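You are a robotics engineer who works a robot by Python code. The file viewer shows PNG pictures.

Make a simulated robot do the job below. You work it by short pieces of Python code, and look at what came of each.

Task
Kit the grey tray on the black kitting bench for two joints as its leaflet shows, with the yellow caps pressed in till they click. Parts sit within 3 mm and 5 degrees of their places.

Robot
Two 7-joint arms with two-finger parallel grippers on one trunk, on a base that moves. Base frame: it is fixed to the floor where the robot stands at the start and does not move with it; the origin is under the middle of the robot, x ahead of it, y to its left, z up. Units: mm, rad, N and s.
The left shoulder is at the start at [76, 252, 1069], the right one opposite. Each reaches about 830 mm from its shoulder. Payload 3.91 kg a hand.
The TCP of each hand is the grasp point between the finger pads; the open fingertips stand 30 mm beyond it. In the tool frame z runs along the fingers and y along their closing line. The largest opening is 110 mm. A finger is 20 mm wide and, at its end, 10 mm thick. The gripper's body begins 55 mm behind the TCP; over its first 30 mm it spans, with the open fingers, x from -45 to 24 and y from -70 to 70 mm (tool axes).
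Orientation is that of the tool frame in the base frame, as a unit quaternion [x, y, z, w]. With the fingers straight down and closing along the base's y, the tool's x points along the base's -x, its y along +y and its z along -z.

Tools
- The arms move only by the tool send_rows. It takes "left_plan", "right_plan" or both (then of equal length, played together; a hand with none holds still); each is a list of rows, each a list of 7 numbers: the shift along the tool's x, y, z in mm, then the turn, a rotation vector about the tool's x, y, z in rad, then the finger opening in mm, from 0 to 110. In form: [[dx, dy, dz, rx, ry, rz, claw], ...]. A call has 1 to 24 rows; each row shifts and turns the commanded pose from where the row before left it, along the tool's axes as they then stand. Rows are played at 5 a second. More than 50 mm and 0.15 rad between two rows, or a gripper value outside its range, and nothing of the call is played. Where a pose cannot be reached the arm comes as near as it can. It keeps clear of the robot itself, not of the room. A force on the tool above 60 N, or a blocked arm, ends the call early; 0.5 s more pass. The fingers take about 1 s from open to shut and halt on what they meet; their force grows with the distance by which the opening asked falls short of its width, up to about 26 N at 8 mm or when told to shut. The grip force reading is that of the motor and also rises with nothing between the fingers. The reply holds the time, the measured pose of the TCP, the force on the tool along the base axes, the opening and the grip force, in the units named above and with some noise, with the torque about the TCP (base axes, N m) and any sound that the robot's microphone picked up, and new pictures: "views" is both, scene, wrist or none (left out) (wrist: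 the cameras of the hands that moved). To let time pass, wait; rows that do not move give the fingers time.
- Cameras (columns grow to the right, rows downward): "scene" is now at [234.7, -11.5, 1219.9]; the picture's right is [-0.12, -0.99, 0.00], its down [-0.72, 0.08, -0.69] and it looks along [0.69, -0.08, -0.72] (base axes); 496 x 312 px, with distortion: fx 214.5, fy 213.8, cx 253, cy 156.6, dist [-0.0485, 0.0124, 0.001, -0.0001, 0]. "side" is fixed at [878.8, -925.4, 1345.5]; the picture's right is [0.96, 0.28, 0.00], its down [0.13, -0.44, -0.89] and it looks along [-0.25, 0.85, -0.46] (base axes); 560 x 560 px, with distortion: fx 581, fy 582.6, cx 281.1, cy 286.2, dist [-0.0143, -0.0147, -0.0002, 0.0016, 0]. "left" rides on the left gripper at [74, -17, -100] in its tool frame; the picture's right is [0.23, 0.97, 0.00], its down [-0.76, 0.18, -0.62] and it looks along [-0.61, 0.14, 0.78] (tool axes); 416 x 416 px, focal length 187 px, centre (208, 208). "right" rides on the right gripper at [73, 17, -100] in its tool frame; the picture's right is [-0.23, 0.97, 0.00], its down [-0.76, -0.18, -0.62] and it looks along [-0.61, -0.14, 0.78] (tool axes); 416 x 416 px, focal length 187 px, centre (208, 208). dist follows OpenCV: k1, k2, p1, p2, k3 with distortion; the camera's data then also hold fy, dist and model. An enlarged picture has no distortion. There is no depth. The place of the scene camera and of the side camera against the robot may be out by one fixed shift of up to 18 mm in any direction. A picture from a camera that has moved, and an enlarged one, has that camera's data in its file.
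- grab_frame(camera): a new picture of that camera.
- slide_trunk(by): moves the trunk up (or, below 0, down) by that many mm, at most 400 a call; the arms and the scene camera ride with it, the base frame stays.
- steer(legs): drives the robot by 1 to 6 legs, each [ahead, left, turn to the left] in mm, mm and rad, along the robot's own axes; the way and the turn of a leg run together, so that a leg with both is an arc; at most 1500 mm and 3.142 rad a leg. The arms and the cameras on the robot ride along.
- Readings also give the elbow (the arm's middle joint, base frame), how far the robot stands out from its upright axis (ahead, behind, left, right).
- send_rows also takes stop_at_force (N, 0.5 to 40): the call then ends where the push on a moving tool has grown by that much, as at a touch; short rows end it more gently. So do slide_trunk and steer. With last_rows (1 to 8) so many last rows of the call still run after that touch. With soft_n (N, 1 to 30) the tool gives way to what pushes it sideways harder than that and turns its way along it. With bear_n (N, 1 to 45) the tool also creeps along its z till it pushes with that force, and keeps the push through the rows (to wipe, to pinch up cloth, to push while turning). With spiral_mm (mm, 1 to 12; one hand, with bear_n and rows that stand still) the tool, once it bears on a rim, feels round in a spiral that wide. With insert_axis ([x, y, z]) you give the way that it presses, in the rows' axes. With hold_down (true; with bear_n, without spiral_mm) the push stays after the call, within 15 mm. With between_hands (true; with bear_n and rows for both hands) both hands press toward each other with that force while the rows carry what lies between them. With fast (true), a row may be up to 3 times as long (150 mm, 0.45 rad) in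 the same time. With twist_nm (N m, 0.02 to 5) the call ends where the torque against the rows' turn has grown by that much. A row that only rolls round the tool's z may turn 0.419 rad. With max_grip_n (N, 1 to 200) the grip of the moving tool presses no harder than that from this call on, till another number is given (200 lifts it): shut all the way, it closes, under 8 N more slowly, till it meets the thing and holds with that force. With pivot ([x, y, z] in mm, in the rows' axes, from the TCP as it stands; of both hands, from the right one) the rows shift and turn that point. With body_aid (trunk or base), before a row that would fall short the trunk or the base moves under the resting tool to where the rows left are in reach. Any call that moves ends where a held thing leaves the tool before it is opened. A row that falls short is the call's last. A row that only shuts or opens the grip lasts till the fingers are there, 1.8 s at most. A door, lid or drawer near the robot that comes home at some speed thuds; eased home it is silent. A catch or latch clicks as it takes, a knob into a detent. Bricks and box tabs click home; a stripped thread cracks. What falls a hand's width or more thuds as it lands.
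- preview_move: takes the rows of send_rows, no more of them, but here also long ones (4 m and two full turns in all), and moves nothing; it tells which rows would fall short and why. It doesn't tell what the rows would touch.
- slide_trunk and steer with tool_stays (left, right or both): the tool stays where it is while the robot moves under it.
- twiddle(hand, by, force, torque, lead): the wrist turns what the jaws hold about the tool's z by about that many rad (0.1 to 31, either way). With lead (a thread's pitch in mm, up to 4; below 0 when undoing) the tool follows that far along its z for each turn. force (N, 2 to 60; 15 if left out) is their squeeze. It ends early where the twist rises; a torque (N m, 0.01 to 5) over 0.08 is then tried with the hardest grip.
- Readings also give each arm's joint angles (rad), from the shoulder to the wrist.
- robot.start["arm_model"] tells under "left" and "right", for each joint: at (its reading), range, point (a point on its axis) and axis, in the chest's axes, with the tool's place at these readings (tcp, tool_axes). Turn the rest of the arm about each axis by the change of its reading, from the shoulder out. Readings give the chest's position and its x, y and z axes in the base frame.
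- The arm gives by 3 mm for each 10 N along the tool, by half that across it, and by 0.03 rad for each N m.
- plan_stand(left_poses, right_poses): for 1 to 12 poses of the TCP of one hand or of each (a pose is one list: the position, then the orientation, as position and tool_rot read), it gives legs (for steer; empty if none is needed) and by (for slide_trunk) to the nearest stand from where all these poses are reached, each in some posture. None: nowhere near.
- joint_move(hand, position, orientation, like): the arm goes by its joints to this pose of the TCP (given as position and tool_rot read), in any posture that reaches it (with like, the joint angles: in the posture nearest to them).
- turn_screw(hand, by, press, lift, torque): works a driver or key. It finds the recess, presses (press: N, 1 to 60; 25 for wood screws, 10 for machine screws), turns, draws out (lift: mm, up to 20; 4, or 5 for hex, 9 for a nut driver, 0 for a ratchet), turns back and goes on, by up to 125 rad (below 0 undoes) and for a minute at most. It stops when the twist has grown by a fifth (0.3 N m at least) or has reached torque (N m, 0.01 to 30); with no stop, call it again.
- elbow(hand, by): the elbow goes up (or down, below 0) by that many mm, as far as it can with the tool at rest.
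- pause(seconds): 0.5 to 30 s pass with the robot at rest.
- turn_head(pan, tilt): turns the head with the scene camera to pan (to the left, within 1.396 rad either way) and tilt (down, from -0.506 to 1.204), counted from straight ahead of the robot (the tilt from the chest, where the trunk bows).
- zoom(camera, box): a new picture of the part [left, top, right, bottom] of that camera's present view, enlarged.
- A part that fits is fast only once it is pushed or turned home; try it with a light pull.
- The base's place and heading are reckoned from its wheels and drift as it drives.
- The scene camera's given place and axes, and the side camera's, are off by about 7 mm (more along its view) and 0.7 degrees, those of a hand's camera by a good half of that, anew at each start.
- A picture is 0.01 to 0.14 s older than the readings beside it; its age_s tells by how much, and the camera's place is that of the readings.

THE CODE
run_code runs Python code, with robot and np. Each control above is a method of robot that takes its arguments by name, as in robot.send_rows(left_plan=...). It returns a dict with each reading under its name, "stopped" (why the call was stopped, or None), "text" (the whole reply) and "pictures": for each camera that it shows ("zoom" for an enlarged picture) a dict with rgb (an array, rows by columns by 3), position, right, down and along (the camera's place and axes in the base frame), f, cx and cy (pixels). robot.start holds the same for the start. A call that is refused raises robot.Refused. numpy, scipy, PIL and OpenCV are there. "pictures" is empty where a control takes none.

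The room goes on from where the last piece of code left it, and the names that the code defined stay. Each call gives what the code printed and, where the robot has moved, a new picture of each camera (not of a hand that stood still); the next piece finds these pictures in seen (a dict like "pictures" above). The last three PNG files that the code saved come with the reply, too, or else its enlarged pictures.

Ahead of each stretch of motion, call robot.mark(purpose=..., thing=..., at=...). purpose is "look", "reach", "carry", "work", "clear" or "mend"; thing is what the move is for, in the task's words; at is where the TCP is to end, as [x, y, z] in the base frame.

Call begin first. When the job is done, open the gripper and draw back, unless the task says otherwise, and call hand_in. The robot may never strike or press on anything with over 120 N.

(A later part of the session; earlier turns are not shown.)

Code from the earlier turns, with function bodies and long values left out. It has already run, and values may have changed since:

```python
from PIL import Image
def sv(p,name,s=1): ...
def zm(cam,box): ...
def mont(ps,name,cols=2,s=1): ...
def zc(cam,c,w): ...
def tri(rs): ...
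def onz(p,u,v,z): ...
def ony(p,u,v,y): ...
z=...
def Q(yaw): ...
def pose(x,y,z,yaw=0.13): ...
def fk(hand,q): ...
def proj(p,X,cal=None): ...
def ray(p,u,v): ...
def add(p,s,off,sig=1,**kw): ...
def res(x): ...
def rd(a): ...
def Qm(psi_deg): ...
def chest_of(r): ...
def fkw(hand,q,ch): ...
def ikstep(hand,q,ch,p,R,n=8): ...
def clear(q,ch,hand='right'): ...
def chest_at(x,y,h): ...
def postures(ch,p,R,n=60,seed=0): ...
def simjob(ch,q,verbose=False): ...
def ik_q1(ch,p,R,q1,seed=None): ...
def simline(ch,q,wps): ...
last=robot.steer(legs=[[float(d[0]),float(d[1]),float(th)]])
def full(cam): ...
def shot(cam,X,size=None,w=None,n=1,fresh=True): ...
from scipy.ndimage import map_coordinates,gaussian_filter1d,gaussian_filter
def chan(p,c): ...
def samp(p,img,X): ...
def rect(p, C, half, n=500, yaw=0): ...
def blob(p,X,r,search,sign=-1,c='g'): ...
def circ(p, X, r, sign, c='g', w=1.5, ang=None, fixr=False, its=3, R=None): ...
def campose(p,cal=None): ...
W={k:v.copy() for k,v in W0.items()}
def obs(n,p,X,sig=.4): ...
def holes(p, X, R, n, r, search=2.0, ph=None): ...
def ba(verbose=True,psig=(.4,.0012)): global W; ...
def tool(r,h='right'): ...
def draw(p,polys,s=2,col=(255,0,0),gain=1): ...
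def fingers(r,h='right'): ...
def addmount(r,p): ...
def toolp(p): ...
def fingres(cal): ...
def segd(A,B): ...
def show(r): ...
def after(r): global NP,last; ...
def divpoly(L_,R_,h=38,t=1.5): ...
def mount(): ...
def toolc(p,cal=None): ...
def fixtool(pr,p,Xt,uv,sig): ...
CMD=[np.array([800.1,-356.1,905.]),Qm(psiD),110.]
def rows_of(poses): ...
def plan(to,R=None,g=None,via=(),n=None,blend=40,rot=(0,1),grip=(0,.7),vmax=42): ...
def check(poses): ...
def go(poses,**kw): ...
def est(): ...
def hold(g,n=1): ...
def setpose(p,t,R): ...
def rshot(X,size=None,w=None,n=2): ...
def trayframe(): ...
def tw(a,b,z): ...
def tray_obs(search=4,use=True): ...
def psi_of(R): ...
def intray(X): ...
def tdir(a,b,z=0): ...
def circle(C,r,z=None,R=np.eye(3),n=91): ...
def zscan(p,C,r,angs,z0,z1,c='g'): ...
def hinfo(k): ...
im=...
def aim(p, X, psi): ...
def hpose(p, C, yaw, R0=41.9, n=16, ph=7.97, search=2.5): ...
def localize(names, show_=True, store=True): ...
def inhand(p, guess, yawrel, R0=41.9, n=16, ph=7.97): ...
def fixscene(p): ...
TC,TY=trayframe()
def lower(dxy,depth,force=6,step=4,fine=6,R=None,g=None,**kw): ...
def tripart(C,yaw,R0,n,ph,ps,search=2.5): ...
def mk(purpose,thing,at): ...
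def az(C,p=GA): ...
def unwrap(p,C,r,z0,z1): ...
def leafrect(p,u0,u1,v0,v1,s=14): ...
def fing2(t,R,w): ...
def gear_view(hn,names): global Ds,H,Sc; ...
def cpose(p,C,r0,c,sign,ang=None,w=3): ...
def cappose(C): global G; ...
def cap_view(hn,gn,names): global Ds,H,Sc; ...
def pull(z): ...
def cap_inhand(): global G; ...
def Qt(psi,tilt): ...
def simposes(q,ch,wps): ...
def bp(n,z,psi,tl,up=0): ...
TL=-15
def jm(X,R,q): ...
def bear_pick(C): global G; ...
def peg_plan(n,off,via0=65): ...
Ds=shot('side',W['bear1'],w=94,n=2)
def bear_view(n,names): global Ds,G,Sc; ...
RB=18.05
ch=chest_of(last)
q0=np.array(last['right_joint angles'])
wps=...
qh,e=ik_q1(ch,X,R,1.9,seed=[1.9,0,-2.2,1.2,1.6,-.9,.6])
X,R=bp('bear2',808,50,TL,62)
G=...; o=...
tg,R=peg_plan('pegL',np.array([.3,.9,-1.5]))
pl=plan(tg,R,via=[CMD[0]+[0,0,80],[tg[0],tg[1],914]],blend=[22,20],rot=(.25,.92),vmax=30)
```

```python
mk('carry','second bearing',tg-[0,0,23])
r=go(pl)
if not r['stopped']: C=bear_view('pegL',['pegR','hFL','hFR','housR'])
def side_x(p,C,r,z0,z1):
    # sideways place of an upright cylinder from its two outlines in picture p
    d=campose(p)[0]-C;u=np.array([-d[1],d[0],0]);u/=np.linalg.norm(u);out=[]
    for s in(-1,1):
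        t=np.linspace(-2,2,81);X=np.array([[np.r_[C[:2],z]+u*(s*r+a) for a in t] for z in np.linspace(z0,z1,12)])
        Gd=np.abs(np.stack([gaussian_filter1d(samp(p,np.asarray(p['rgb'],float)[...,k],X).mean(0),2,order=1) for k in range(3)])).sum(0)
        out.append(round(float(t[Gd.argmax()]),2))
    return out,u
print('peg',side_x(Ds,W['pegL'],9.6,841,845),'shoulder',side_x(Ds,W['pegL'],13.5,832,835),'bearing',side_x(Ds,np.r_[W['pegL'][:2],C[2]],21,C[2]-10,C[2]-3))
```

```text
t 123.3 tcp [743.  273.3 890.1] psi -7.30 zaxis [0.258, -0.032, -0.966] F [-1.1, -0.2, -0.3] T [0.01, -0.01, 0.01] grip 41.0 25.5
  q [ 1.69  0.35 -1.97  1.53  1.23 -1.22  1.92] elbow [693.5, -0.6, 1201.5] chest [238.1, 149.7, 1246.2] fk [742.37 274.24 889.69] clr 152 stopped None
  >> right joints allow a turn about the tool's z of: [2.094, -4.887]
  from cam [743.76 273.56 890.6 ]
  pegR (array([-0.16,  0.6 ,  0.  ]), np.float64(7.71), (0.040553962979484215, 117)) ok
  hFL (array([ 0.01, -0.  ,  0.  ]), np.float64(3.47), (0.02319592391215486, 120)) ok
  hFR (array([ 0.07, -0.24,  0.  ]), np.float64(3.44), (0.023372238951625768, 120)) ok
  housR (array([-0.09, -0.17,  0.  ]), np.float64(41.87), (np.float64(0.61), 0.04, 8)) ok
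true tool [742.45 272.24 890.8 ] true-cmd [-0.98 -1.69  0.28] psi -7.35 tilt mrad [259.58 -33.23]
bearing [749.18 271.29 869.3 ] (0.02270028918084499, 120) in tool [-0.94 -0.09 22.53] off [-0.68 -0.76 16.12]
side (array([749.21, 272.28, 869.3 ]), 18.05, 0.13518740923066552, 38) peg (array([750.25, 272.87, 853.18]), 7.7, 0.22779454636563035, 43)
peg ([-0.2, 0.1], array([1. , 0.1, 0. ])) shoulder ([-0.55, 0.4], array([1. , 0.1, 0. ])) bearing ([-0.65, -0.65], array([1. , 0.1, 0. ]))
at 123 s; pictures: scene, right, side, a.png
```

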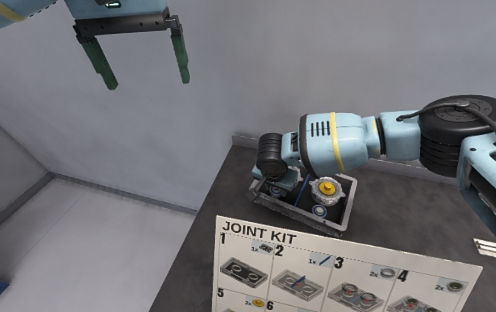

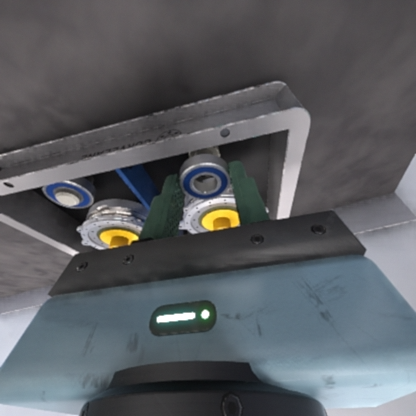

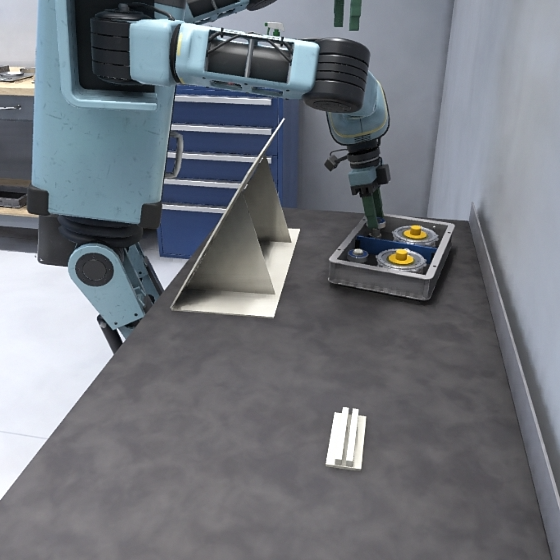

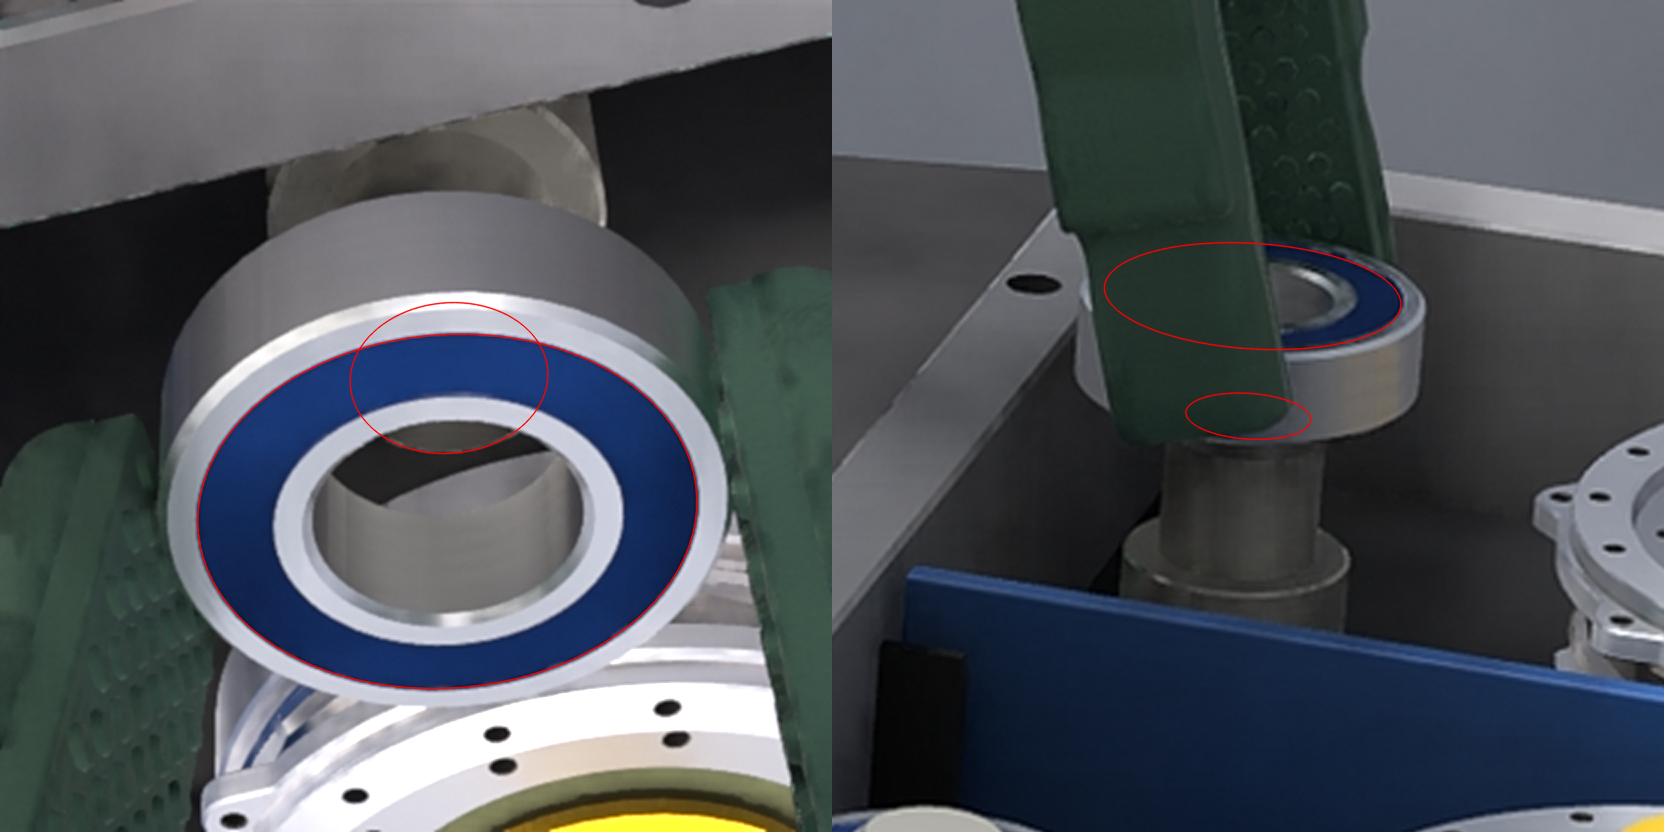

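```python
import inspect
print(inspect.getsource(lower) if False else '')
print(CMD[0])
r=lower([.8,.7],24,force=7,step=3,fine=4.5)
print(CMD[0])
C=bear_view('pegL',['pegR','hFL','hFR','housR'])
print(C)
```

```text
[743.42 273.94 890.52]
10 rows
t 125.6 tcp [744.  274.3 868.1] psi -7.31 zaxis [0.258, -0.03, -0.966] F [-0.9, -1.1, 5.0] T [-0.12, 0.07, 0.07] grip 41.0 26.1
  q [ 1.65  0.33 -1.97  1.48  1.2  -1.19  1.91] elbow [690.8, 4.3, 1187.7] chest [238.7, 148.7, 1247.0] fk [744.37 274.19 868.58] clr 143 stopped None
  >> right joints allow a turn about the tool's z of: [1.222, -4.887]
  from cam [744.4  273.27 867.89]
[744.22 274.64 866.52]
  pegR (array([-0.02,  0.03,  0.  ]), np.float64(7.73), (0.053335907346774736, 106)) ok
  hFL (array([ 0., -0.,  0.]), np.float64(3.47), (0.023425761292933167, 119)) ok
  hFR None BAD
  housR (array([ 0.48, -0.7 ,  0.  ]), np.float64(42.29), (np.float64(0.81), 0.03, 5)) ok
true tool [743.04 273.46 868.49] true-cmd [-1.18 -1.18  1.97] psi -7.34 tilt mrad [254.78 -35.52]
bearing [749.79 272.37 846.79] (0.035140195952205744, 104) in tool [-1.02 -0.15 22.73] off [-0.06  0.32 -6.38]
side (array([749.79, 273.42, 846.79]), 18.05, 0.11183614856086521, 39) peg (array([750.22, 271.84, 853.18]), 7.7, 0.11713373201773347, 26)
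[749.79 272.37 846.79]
at 126 s; pictures: scene, right, side, a.png
```

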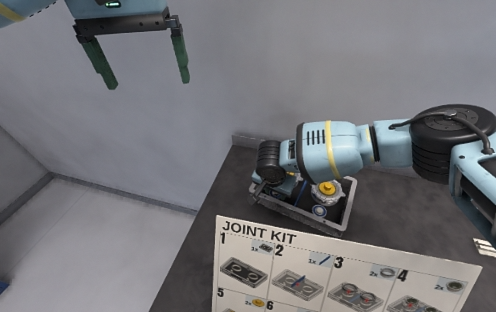

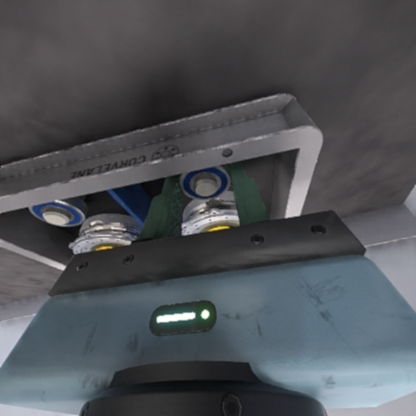

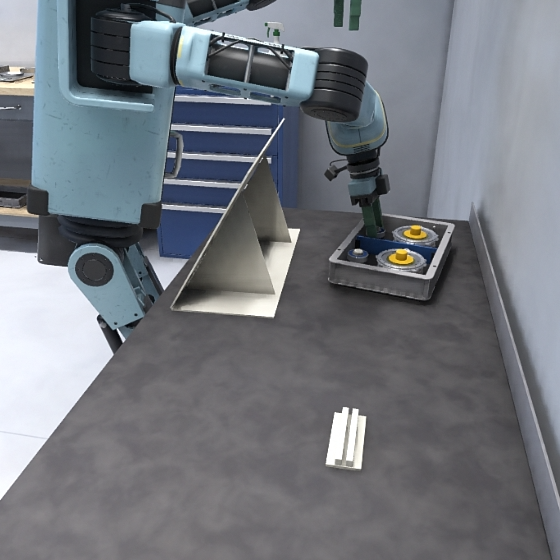

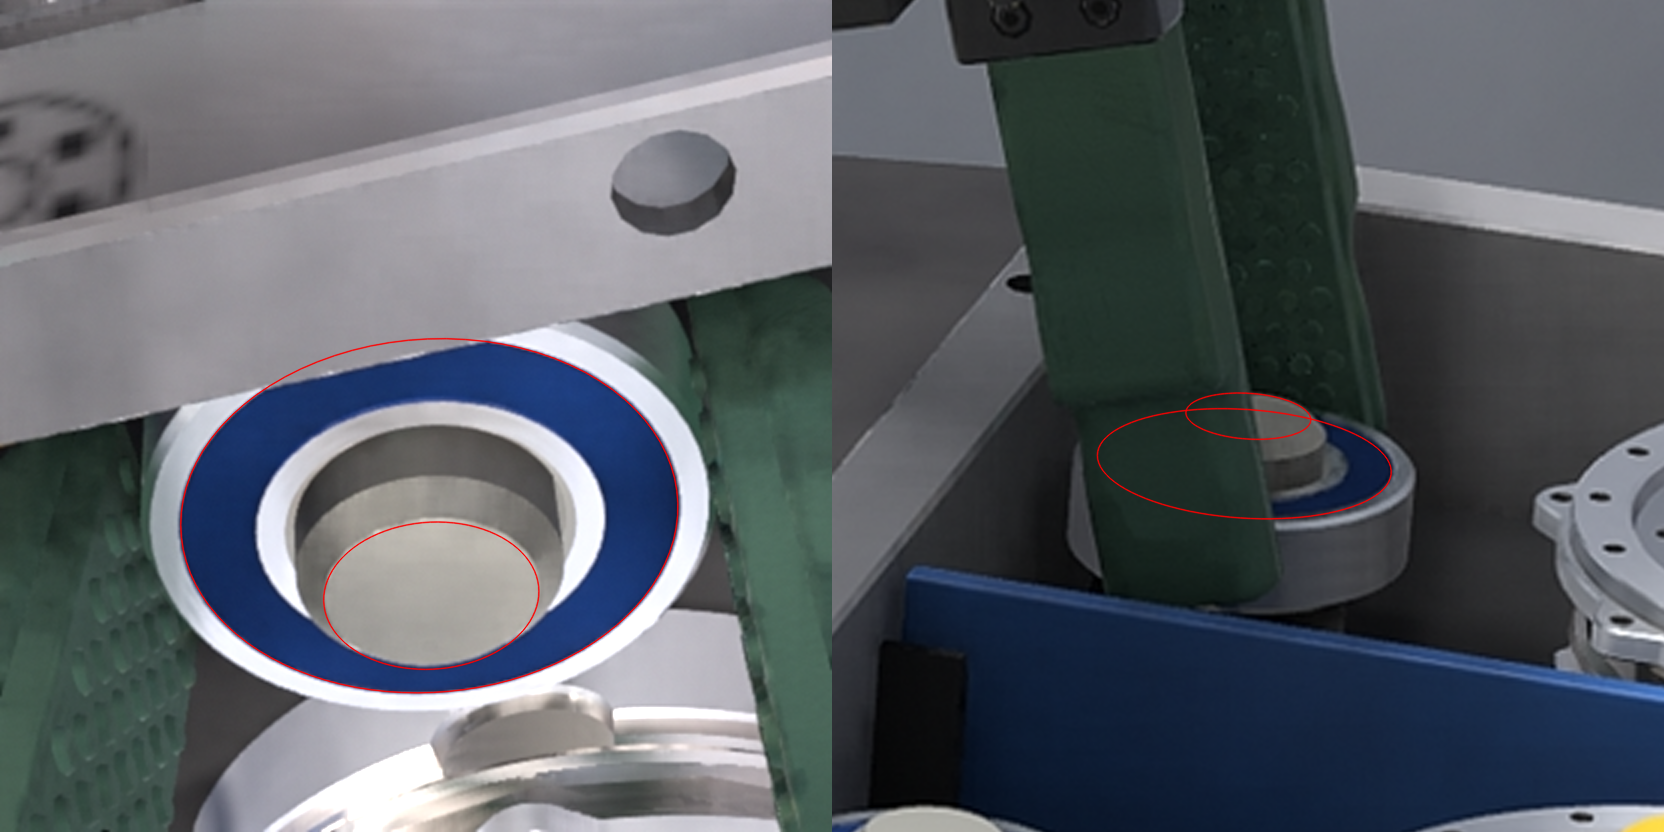

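```python
sav=[CMD[0].copy(),CMD[1].copy(),CMD[2]]
CMD[0]=CMD[0]+[0,0,1]; CMD[2]=50.
pl=plan([800,-40,990],Qm(-10),110,via=[CMD[0]+[0,0,85]],blend=[35],rot=(.2,.95),grip=(.3,.9))
check(pl)
for p in pl: print(np.round(p[0],1),round(p[2],1))
CMD[0],CMD[1],CMD[2]=sav
```

```text
12 rows; arm clr 147 hand clr 167 err 0.1 [ 1.93  1.26 -1.94  1.84  1.55 -1.34  1.22] every row is in reach
[744.2 274.6 878.5] 50.0
[744.2 274.6 905.3] 50.0
[745.7 266.4 944.3] 50.0
[752.2 229.5 957.9] 50.3
[759.3 189.5 962.7] 60.6
[766.4 149.4 967.4] 71.0
[773.5 109.4 972.2] 81.4
[780.6  69.3 977. ] 91.7
[787.7  29.3 981.7] 102.1
[794.5  -9.2 986.3] 110.0
[798.6 -32.3 989.1] 110.0
[800. -40. 990.] 110.0
at 126 s; pictures: scene, side
```

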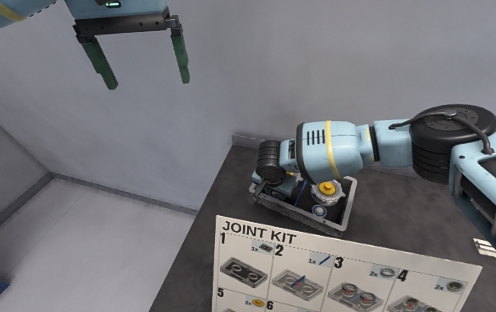

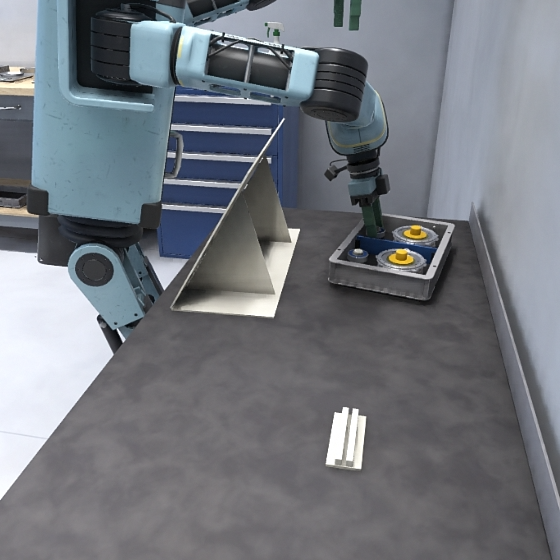

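```python
END=[800,-40,1045]
sav=[CMD[0].copy(),CMD[1].copy(),CMD[2]]
CMD[0]=CMD[0]+[0,0,1]; CMD[2]=50.
pl=plan(END,Qm(-10),110,via=[CMD[0]+[0,0,85]],blend=[35],rot=(.2,.95),grip=(.3,.9))
CMD[0],CMD[1],CMD[2]=sav
check(pl)
mk('clear','second bearing',END)
r=go([(CMD[0]+[0,0,1],CMD[1].copy(),0.),(CMD[0]+[0,0,1],CMD[1].copy(),50.)])
print(r['text'][:600])
```

```text
13 rows; arm clr 147 hand clr 167 err 0.1 [ 2.02  1.28 -1.89  1.86  1.62 -1.47  1.22] every row is in reach
t 126.3 tcp [744.3 276.1 867.8] psi -7.30 zaxis [0.258, -0.032, -0.966] F [-0.7, -0.2, -0.7] T [0.02, 0.0, 0.0] grip 50.1 0.0
  q [ 1.64  0.33 -1.97  1.48  1.2  -1.19  1.91] elbow [690.8, 3.9, 1188.5] chest [239.2, 149.0, 1246.8] fk [744.73 273.93 866.89] clr 142 stopped None
  >> right joints allow a turn about the tool's z of: [1.222, -4.887]
  from cam [744.45 274.84 867.16]
t: 126.3
left_position: [624.4, 480.9, 1270.3]
left_tool_rot: [-0.233, 0.973, -0.001, -0.001]
left_contact_force: [-0.9, -0.3, -1.0]
left_wrist_torque: [0.01, 0.01, 0.0]
left_grip_width: 109.9
left_grasp_force: 0.0
left_joint angles: [2.018, 0.37, -1.257, 1.347, -1.424, 2.007, -2.093]
left_elbow: [377.9, 603.8, 1326.9]
right_position: [744.3, 276.1, 867.8]
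right_tool_rot: [0.063, 0.989, -0.008, 0.131]
right_contact_force: [-0.7, -0.2, -0.7]
right_wrist_torque: [0.02, 0.0, 0.0]
right_grip_width: 50.1
right_grasp_force: 0.0
right_joint angles: [1.644, 0.332, -1.974, 1.482, 1.196, -1.19, 1.909]
r
at 126 s; pictures: scene, right, side
```

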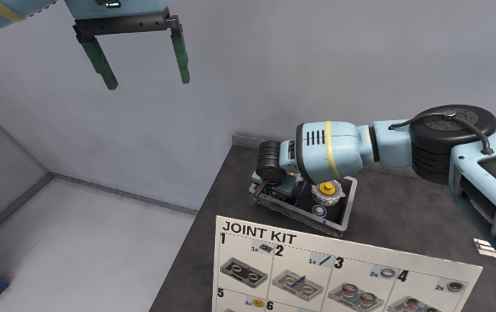

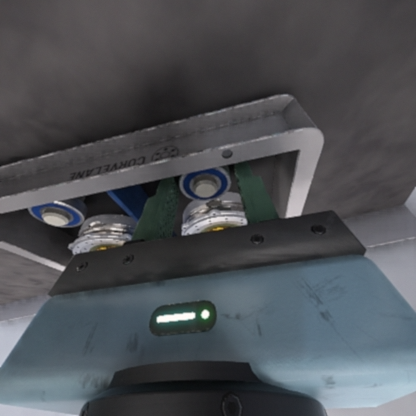

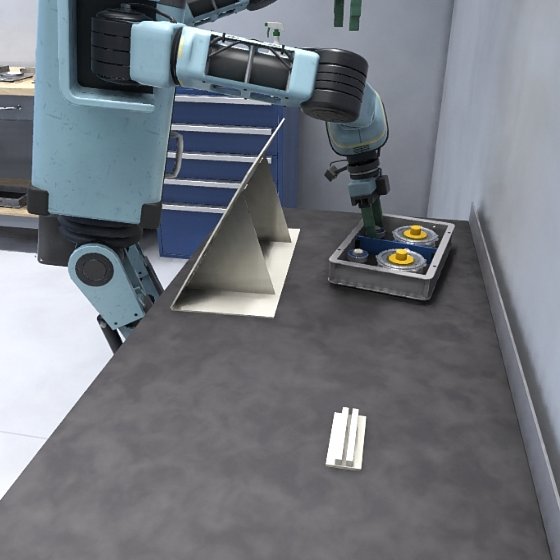

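```python
r=go(pl)
p1=shot('side',TC,w=170); p2=shot('scene',TC,400)
from PIL import Image
Image.fromarray(p1['rgb']).resize((1120,1120),Image.LANCZOS).save('f1.png')
im=Image.fromarray(p2['rgb']); print(im.size); im.resize((im.size[0]*2,im.size[1]*2),Image.LANCZOS).save('f2.png')
z=robot.zoom(camera='scene',box=[205,200,496,312])['pictures']['zoom']
im=Image.fromarray(z['rgb']); print(im.size); im.resize((im.size[0]*3,im.size[1]*3),Image.LANCZOS).save('f3.png')
```

```text
t 129.3 tcp [ 798.6  -40.5 1044.2] psi -10.10 zaxis [-0.004, 0.002, -1.0] F [-0.6, 0.0, 0.8] T [0.02, 0.01, -0.01] grip 110.2 0.1
  q [ 2.02  1.28 -1.87  1.87  1.61 -1.48  1.22] elbow [620.9, -290.2, 1259.0] chest [239.9, 149.5, 1245.2] fk [ 799.47  -40.85 1043.7 ] clr 223 stopped None
  >> right joints allow a turn about the tool's z of: [1.745, -4.189]
  from cam [ 797.88  -41.7  1045.24]
Traceback (most recent call last):
  File "code79", line 4, in <module>
    Image.fromarray(p1['rgb']).resize((1120,1120),Image.LANCZOS).save('f1.png')
    ~~~~~~~~~~~~~~~^^^^^^^^^^^
TypeError: Cannot handle this data type: (1, 1, 3), <f8
at 129 s; pictures: scene, right, side, 857_zoom.png, 859_zoom.png
```

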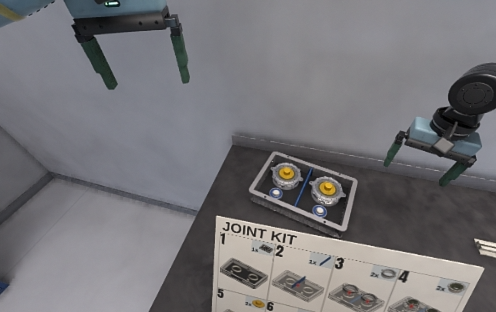

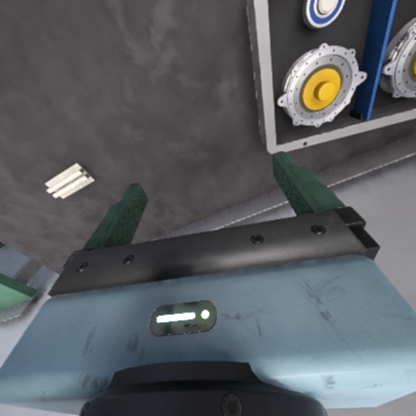

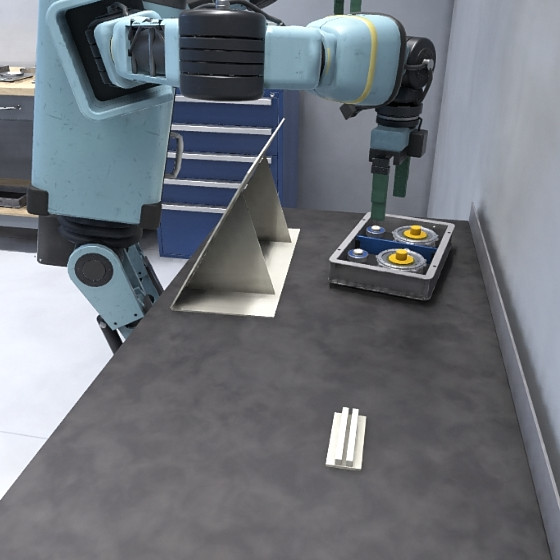

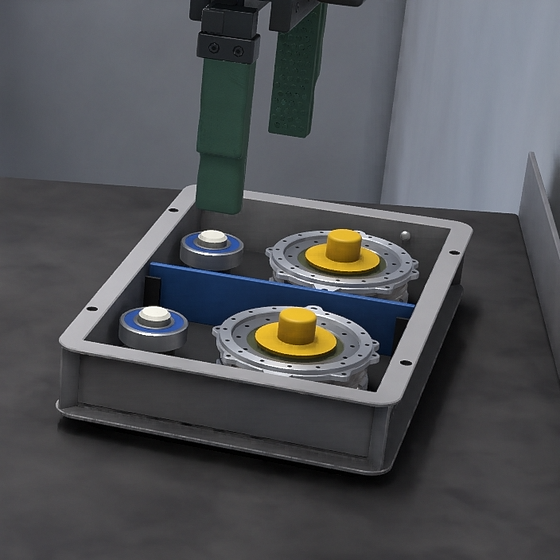

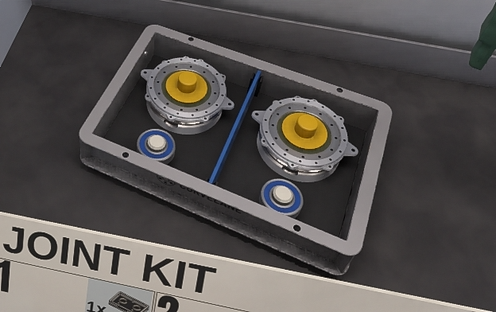

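```python
from PIL import Image
def u8(p): return Image.fromarray(np.clip(p['rgb'],0,255).astype(np.uint8))
p1=shot('side',TC,w=110); p2=shot('scene',TC,300)
u8(p1).resize((1120,1120),Image.LANCZOS).save('f1.png')
im=u8(p2); im.resize((im.size[0]*3,im.size[1]*3),Image.LANCZOS).save('f2.png')
z=robot.zoom(camera='scene',box=[300,215,490,312])['pictures']['zoom']
im=u8(z); im.resize((im.size[0]*3,im.size[1]*3),Image.LANCZOS).save('f3.png')
```

```text
at 129 s; pictures: f1.png, f2.png, f3.png
```

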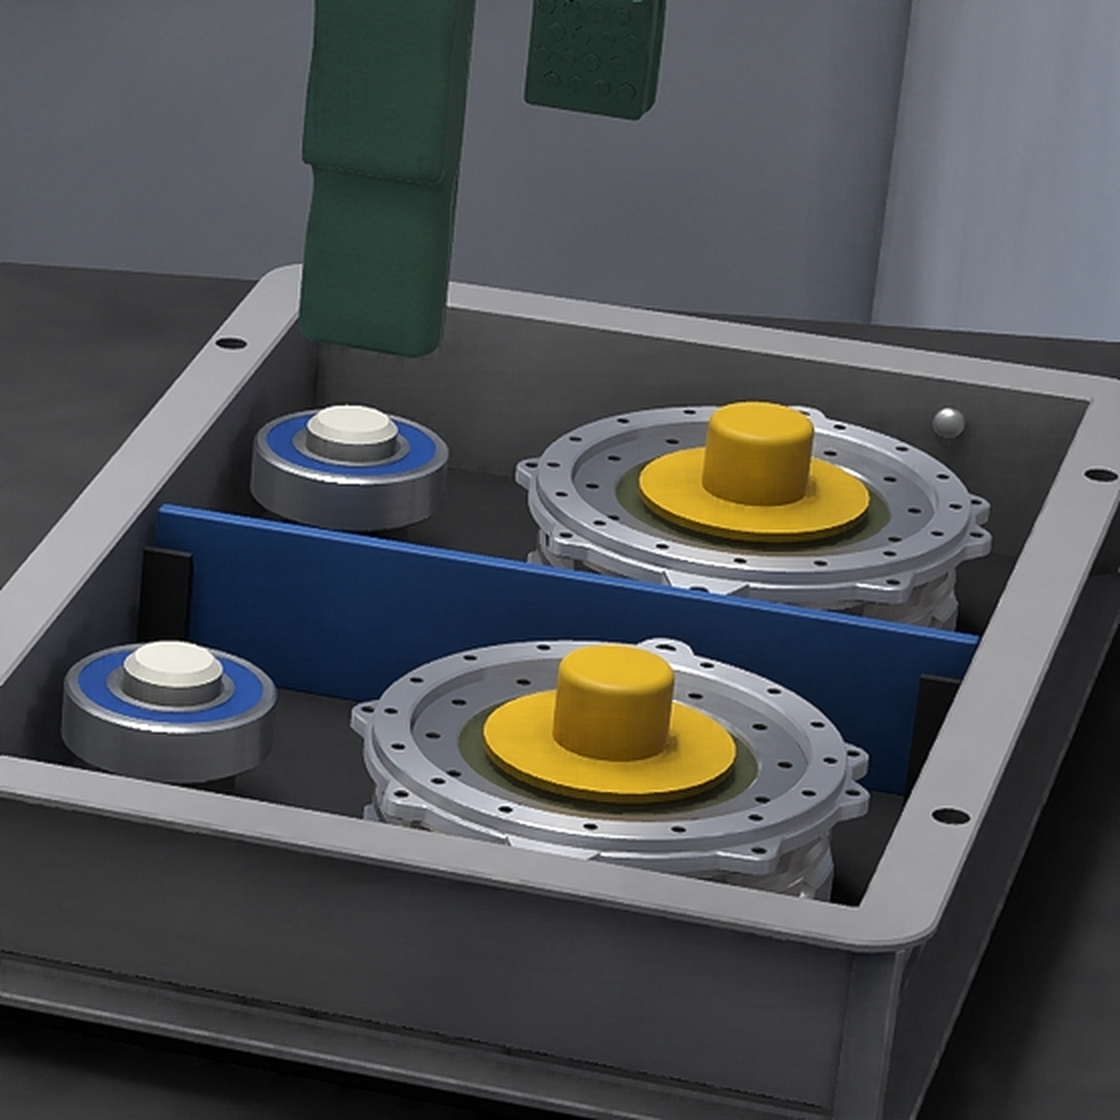

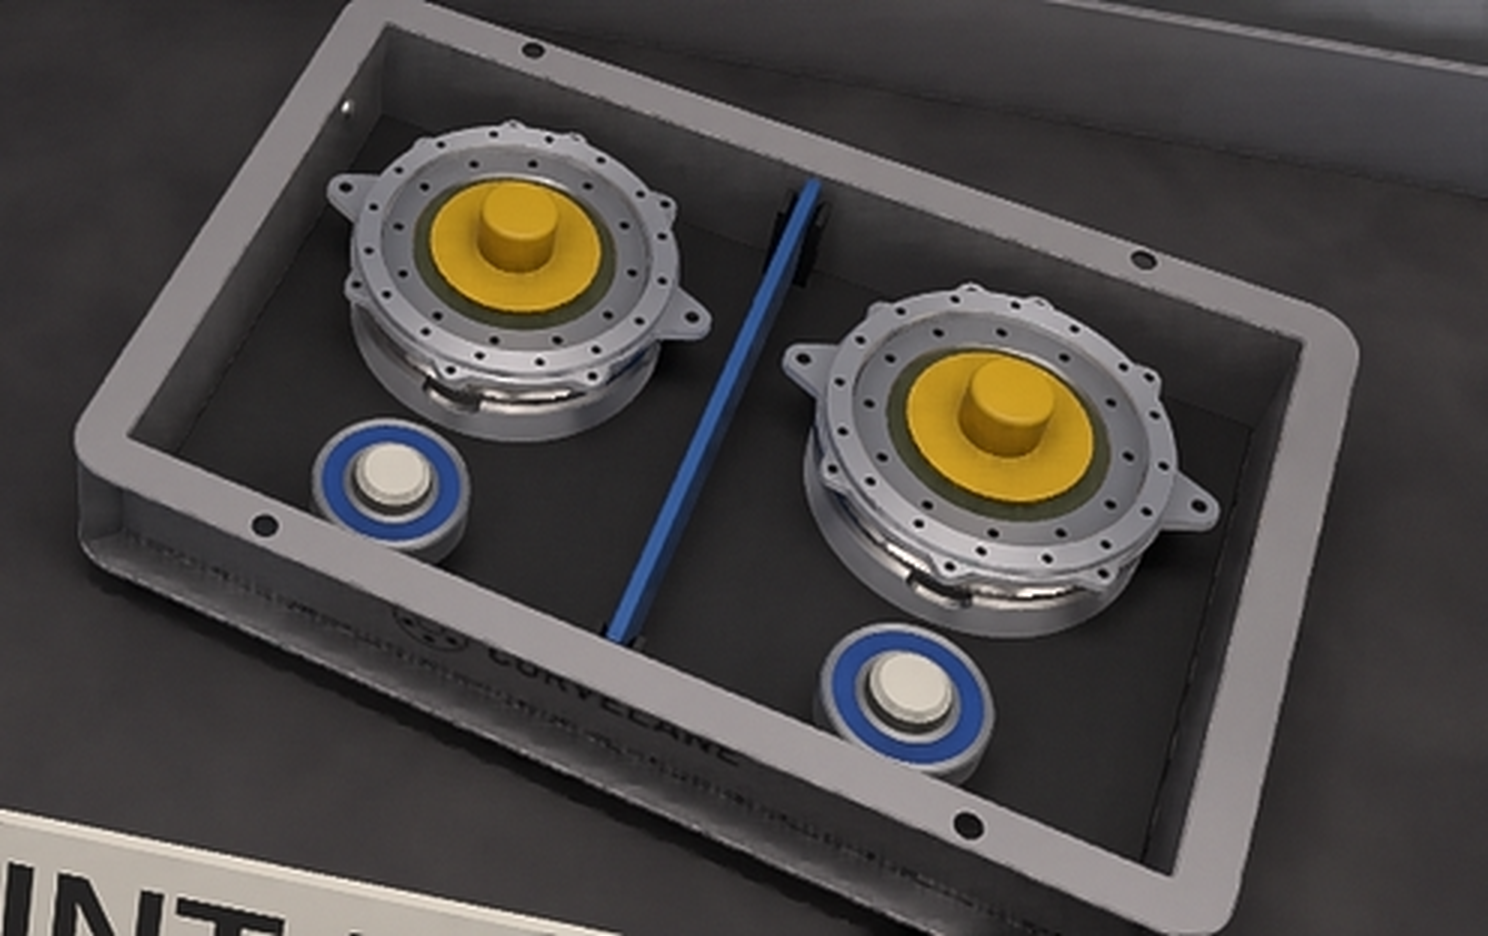

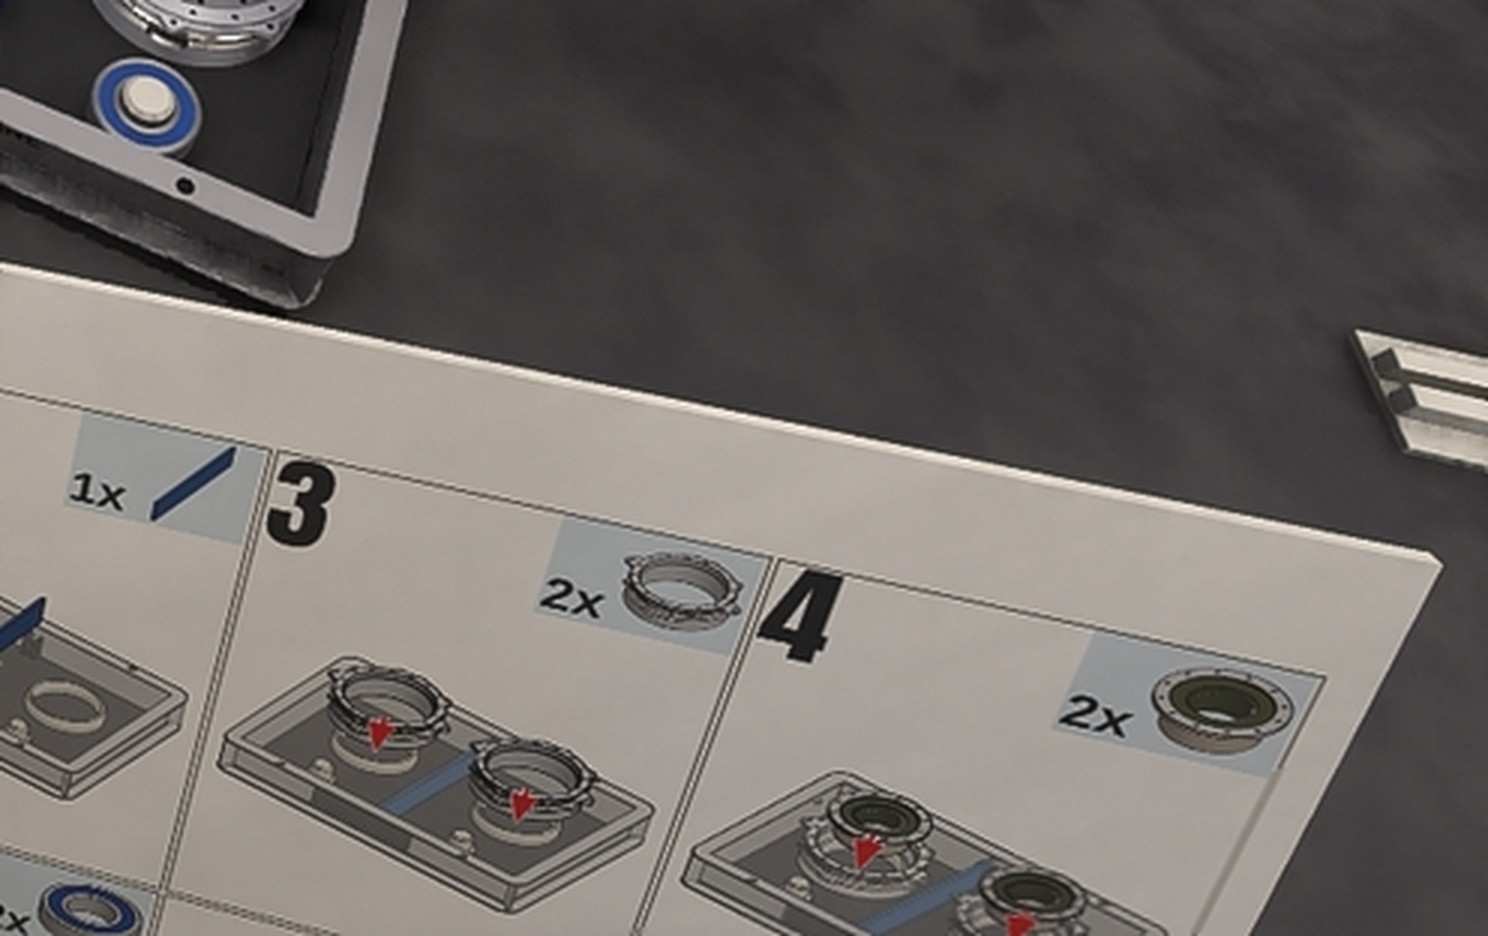

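Request:
hand_in()

```text
Handed in.
```

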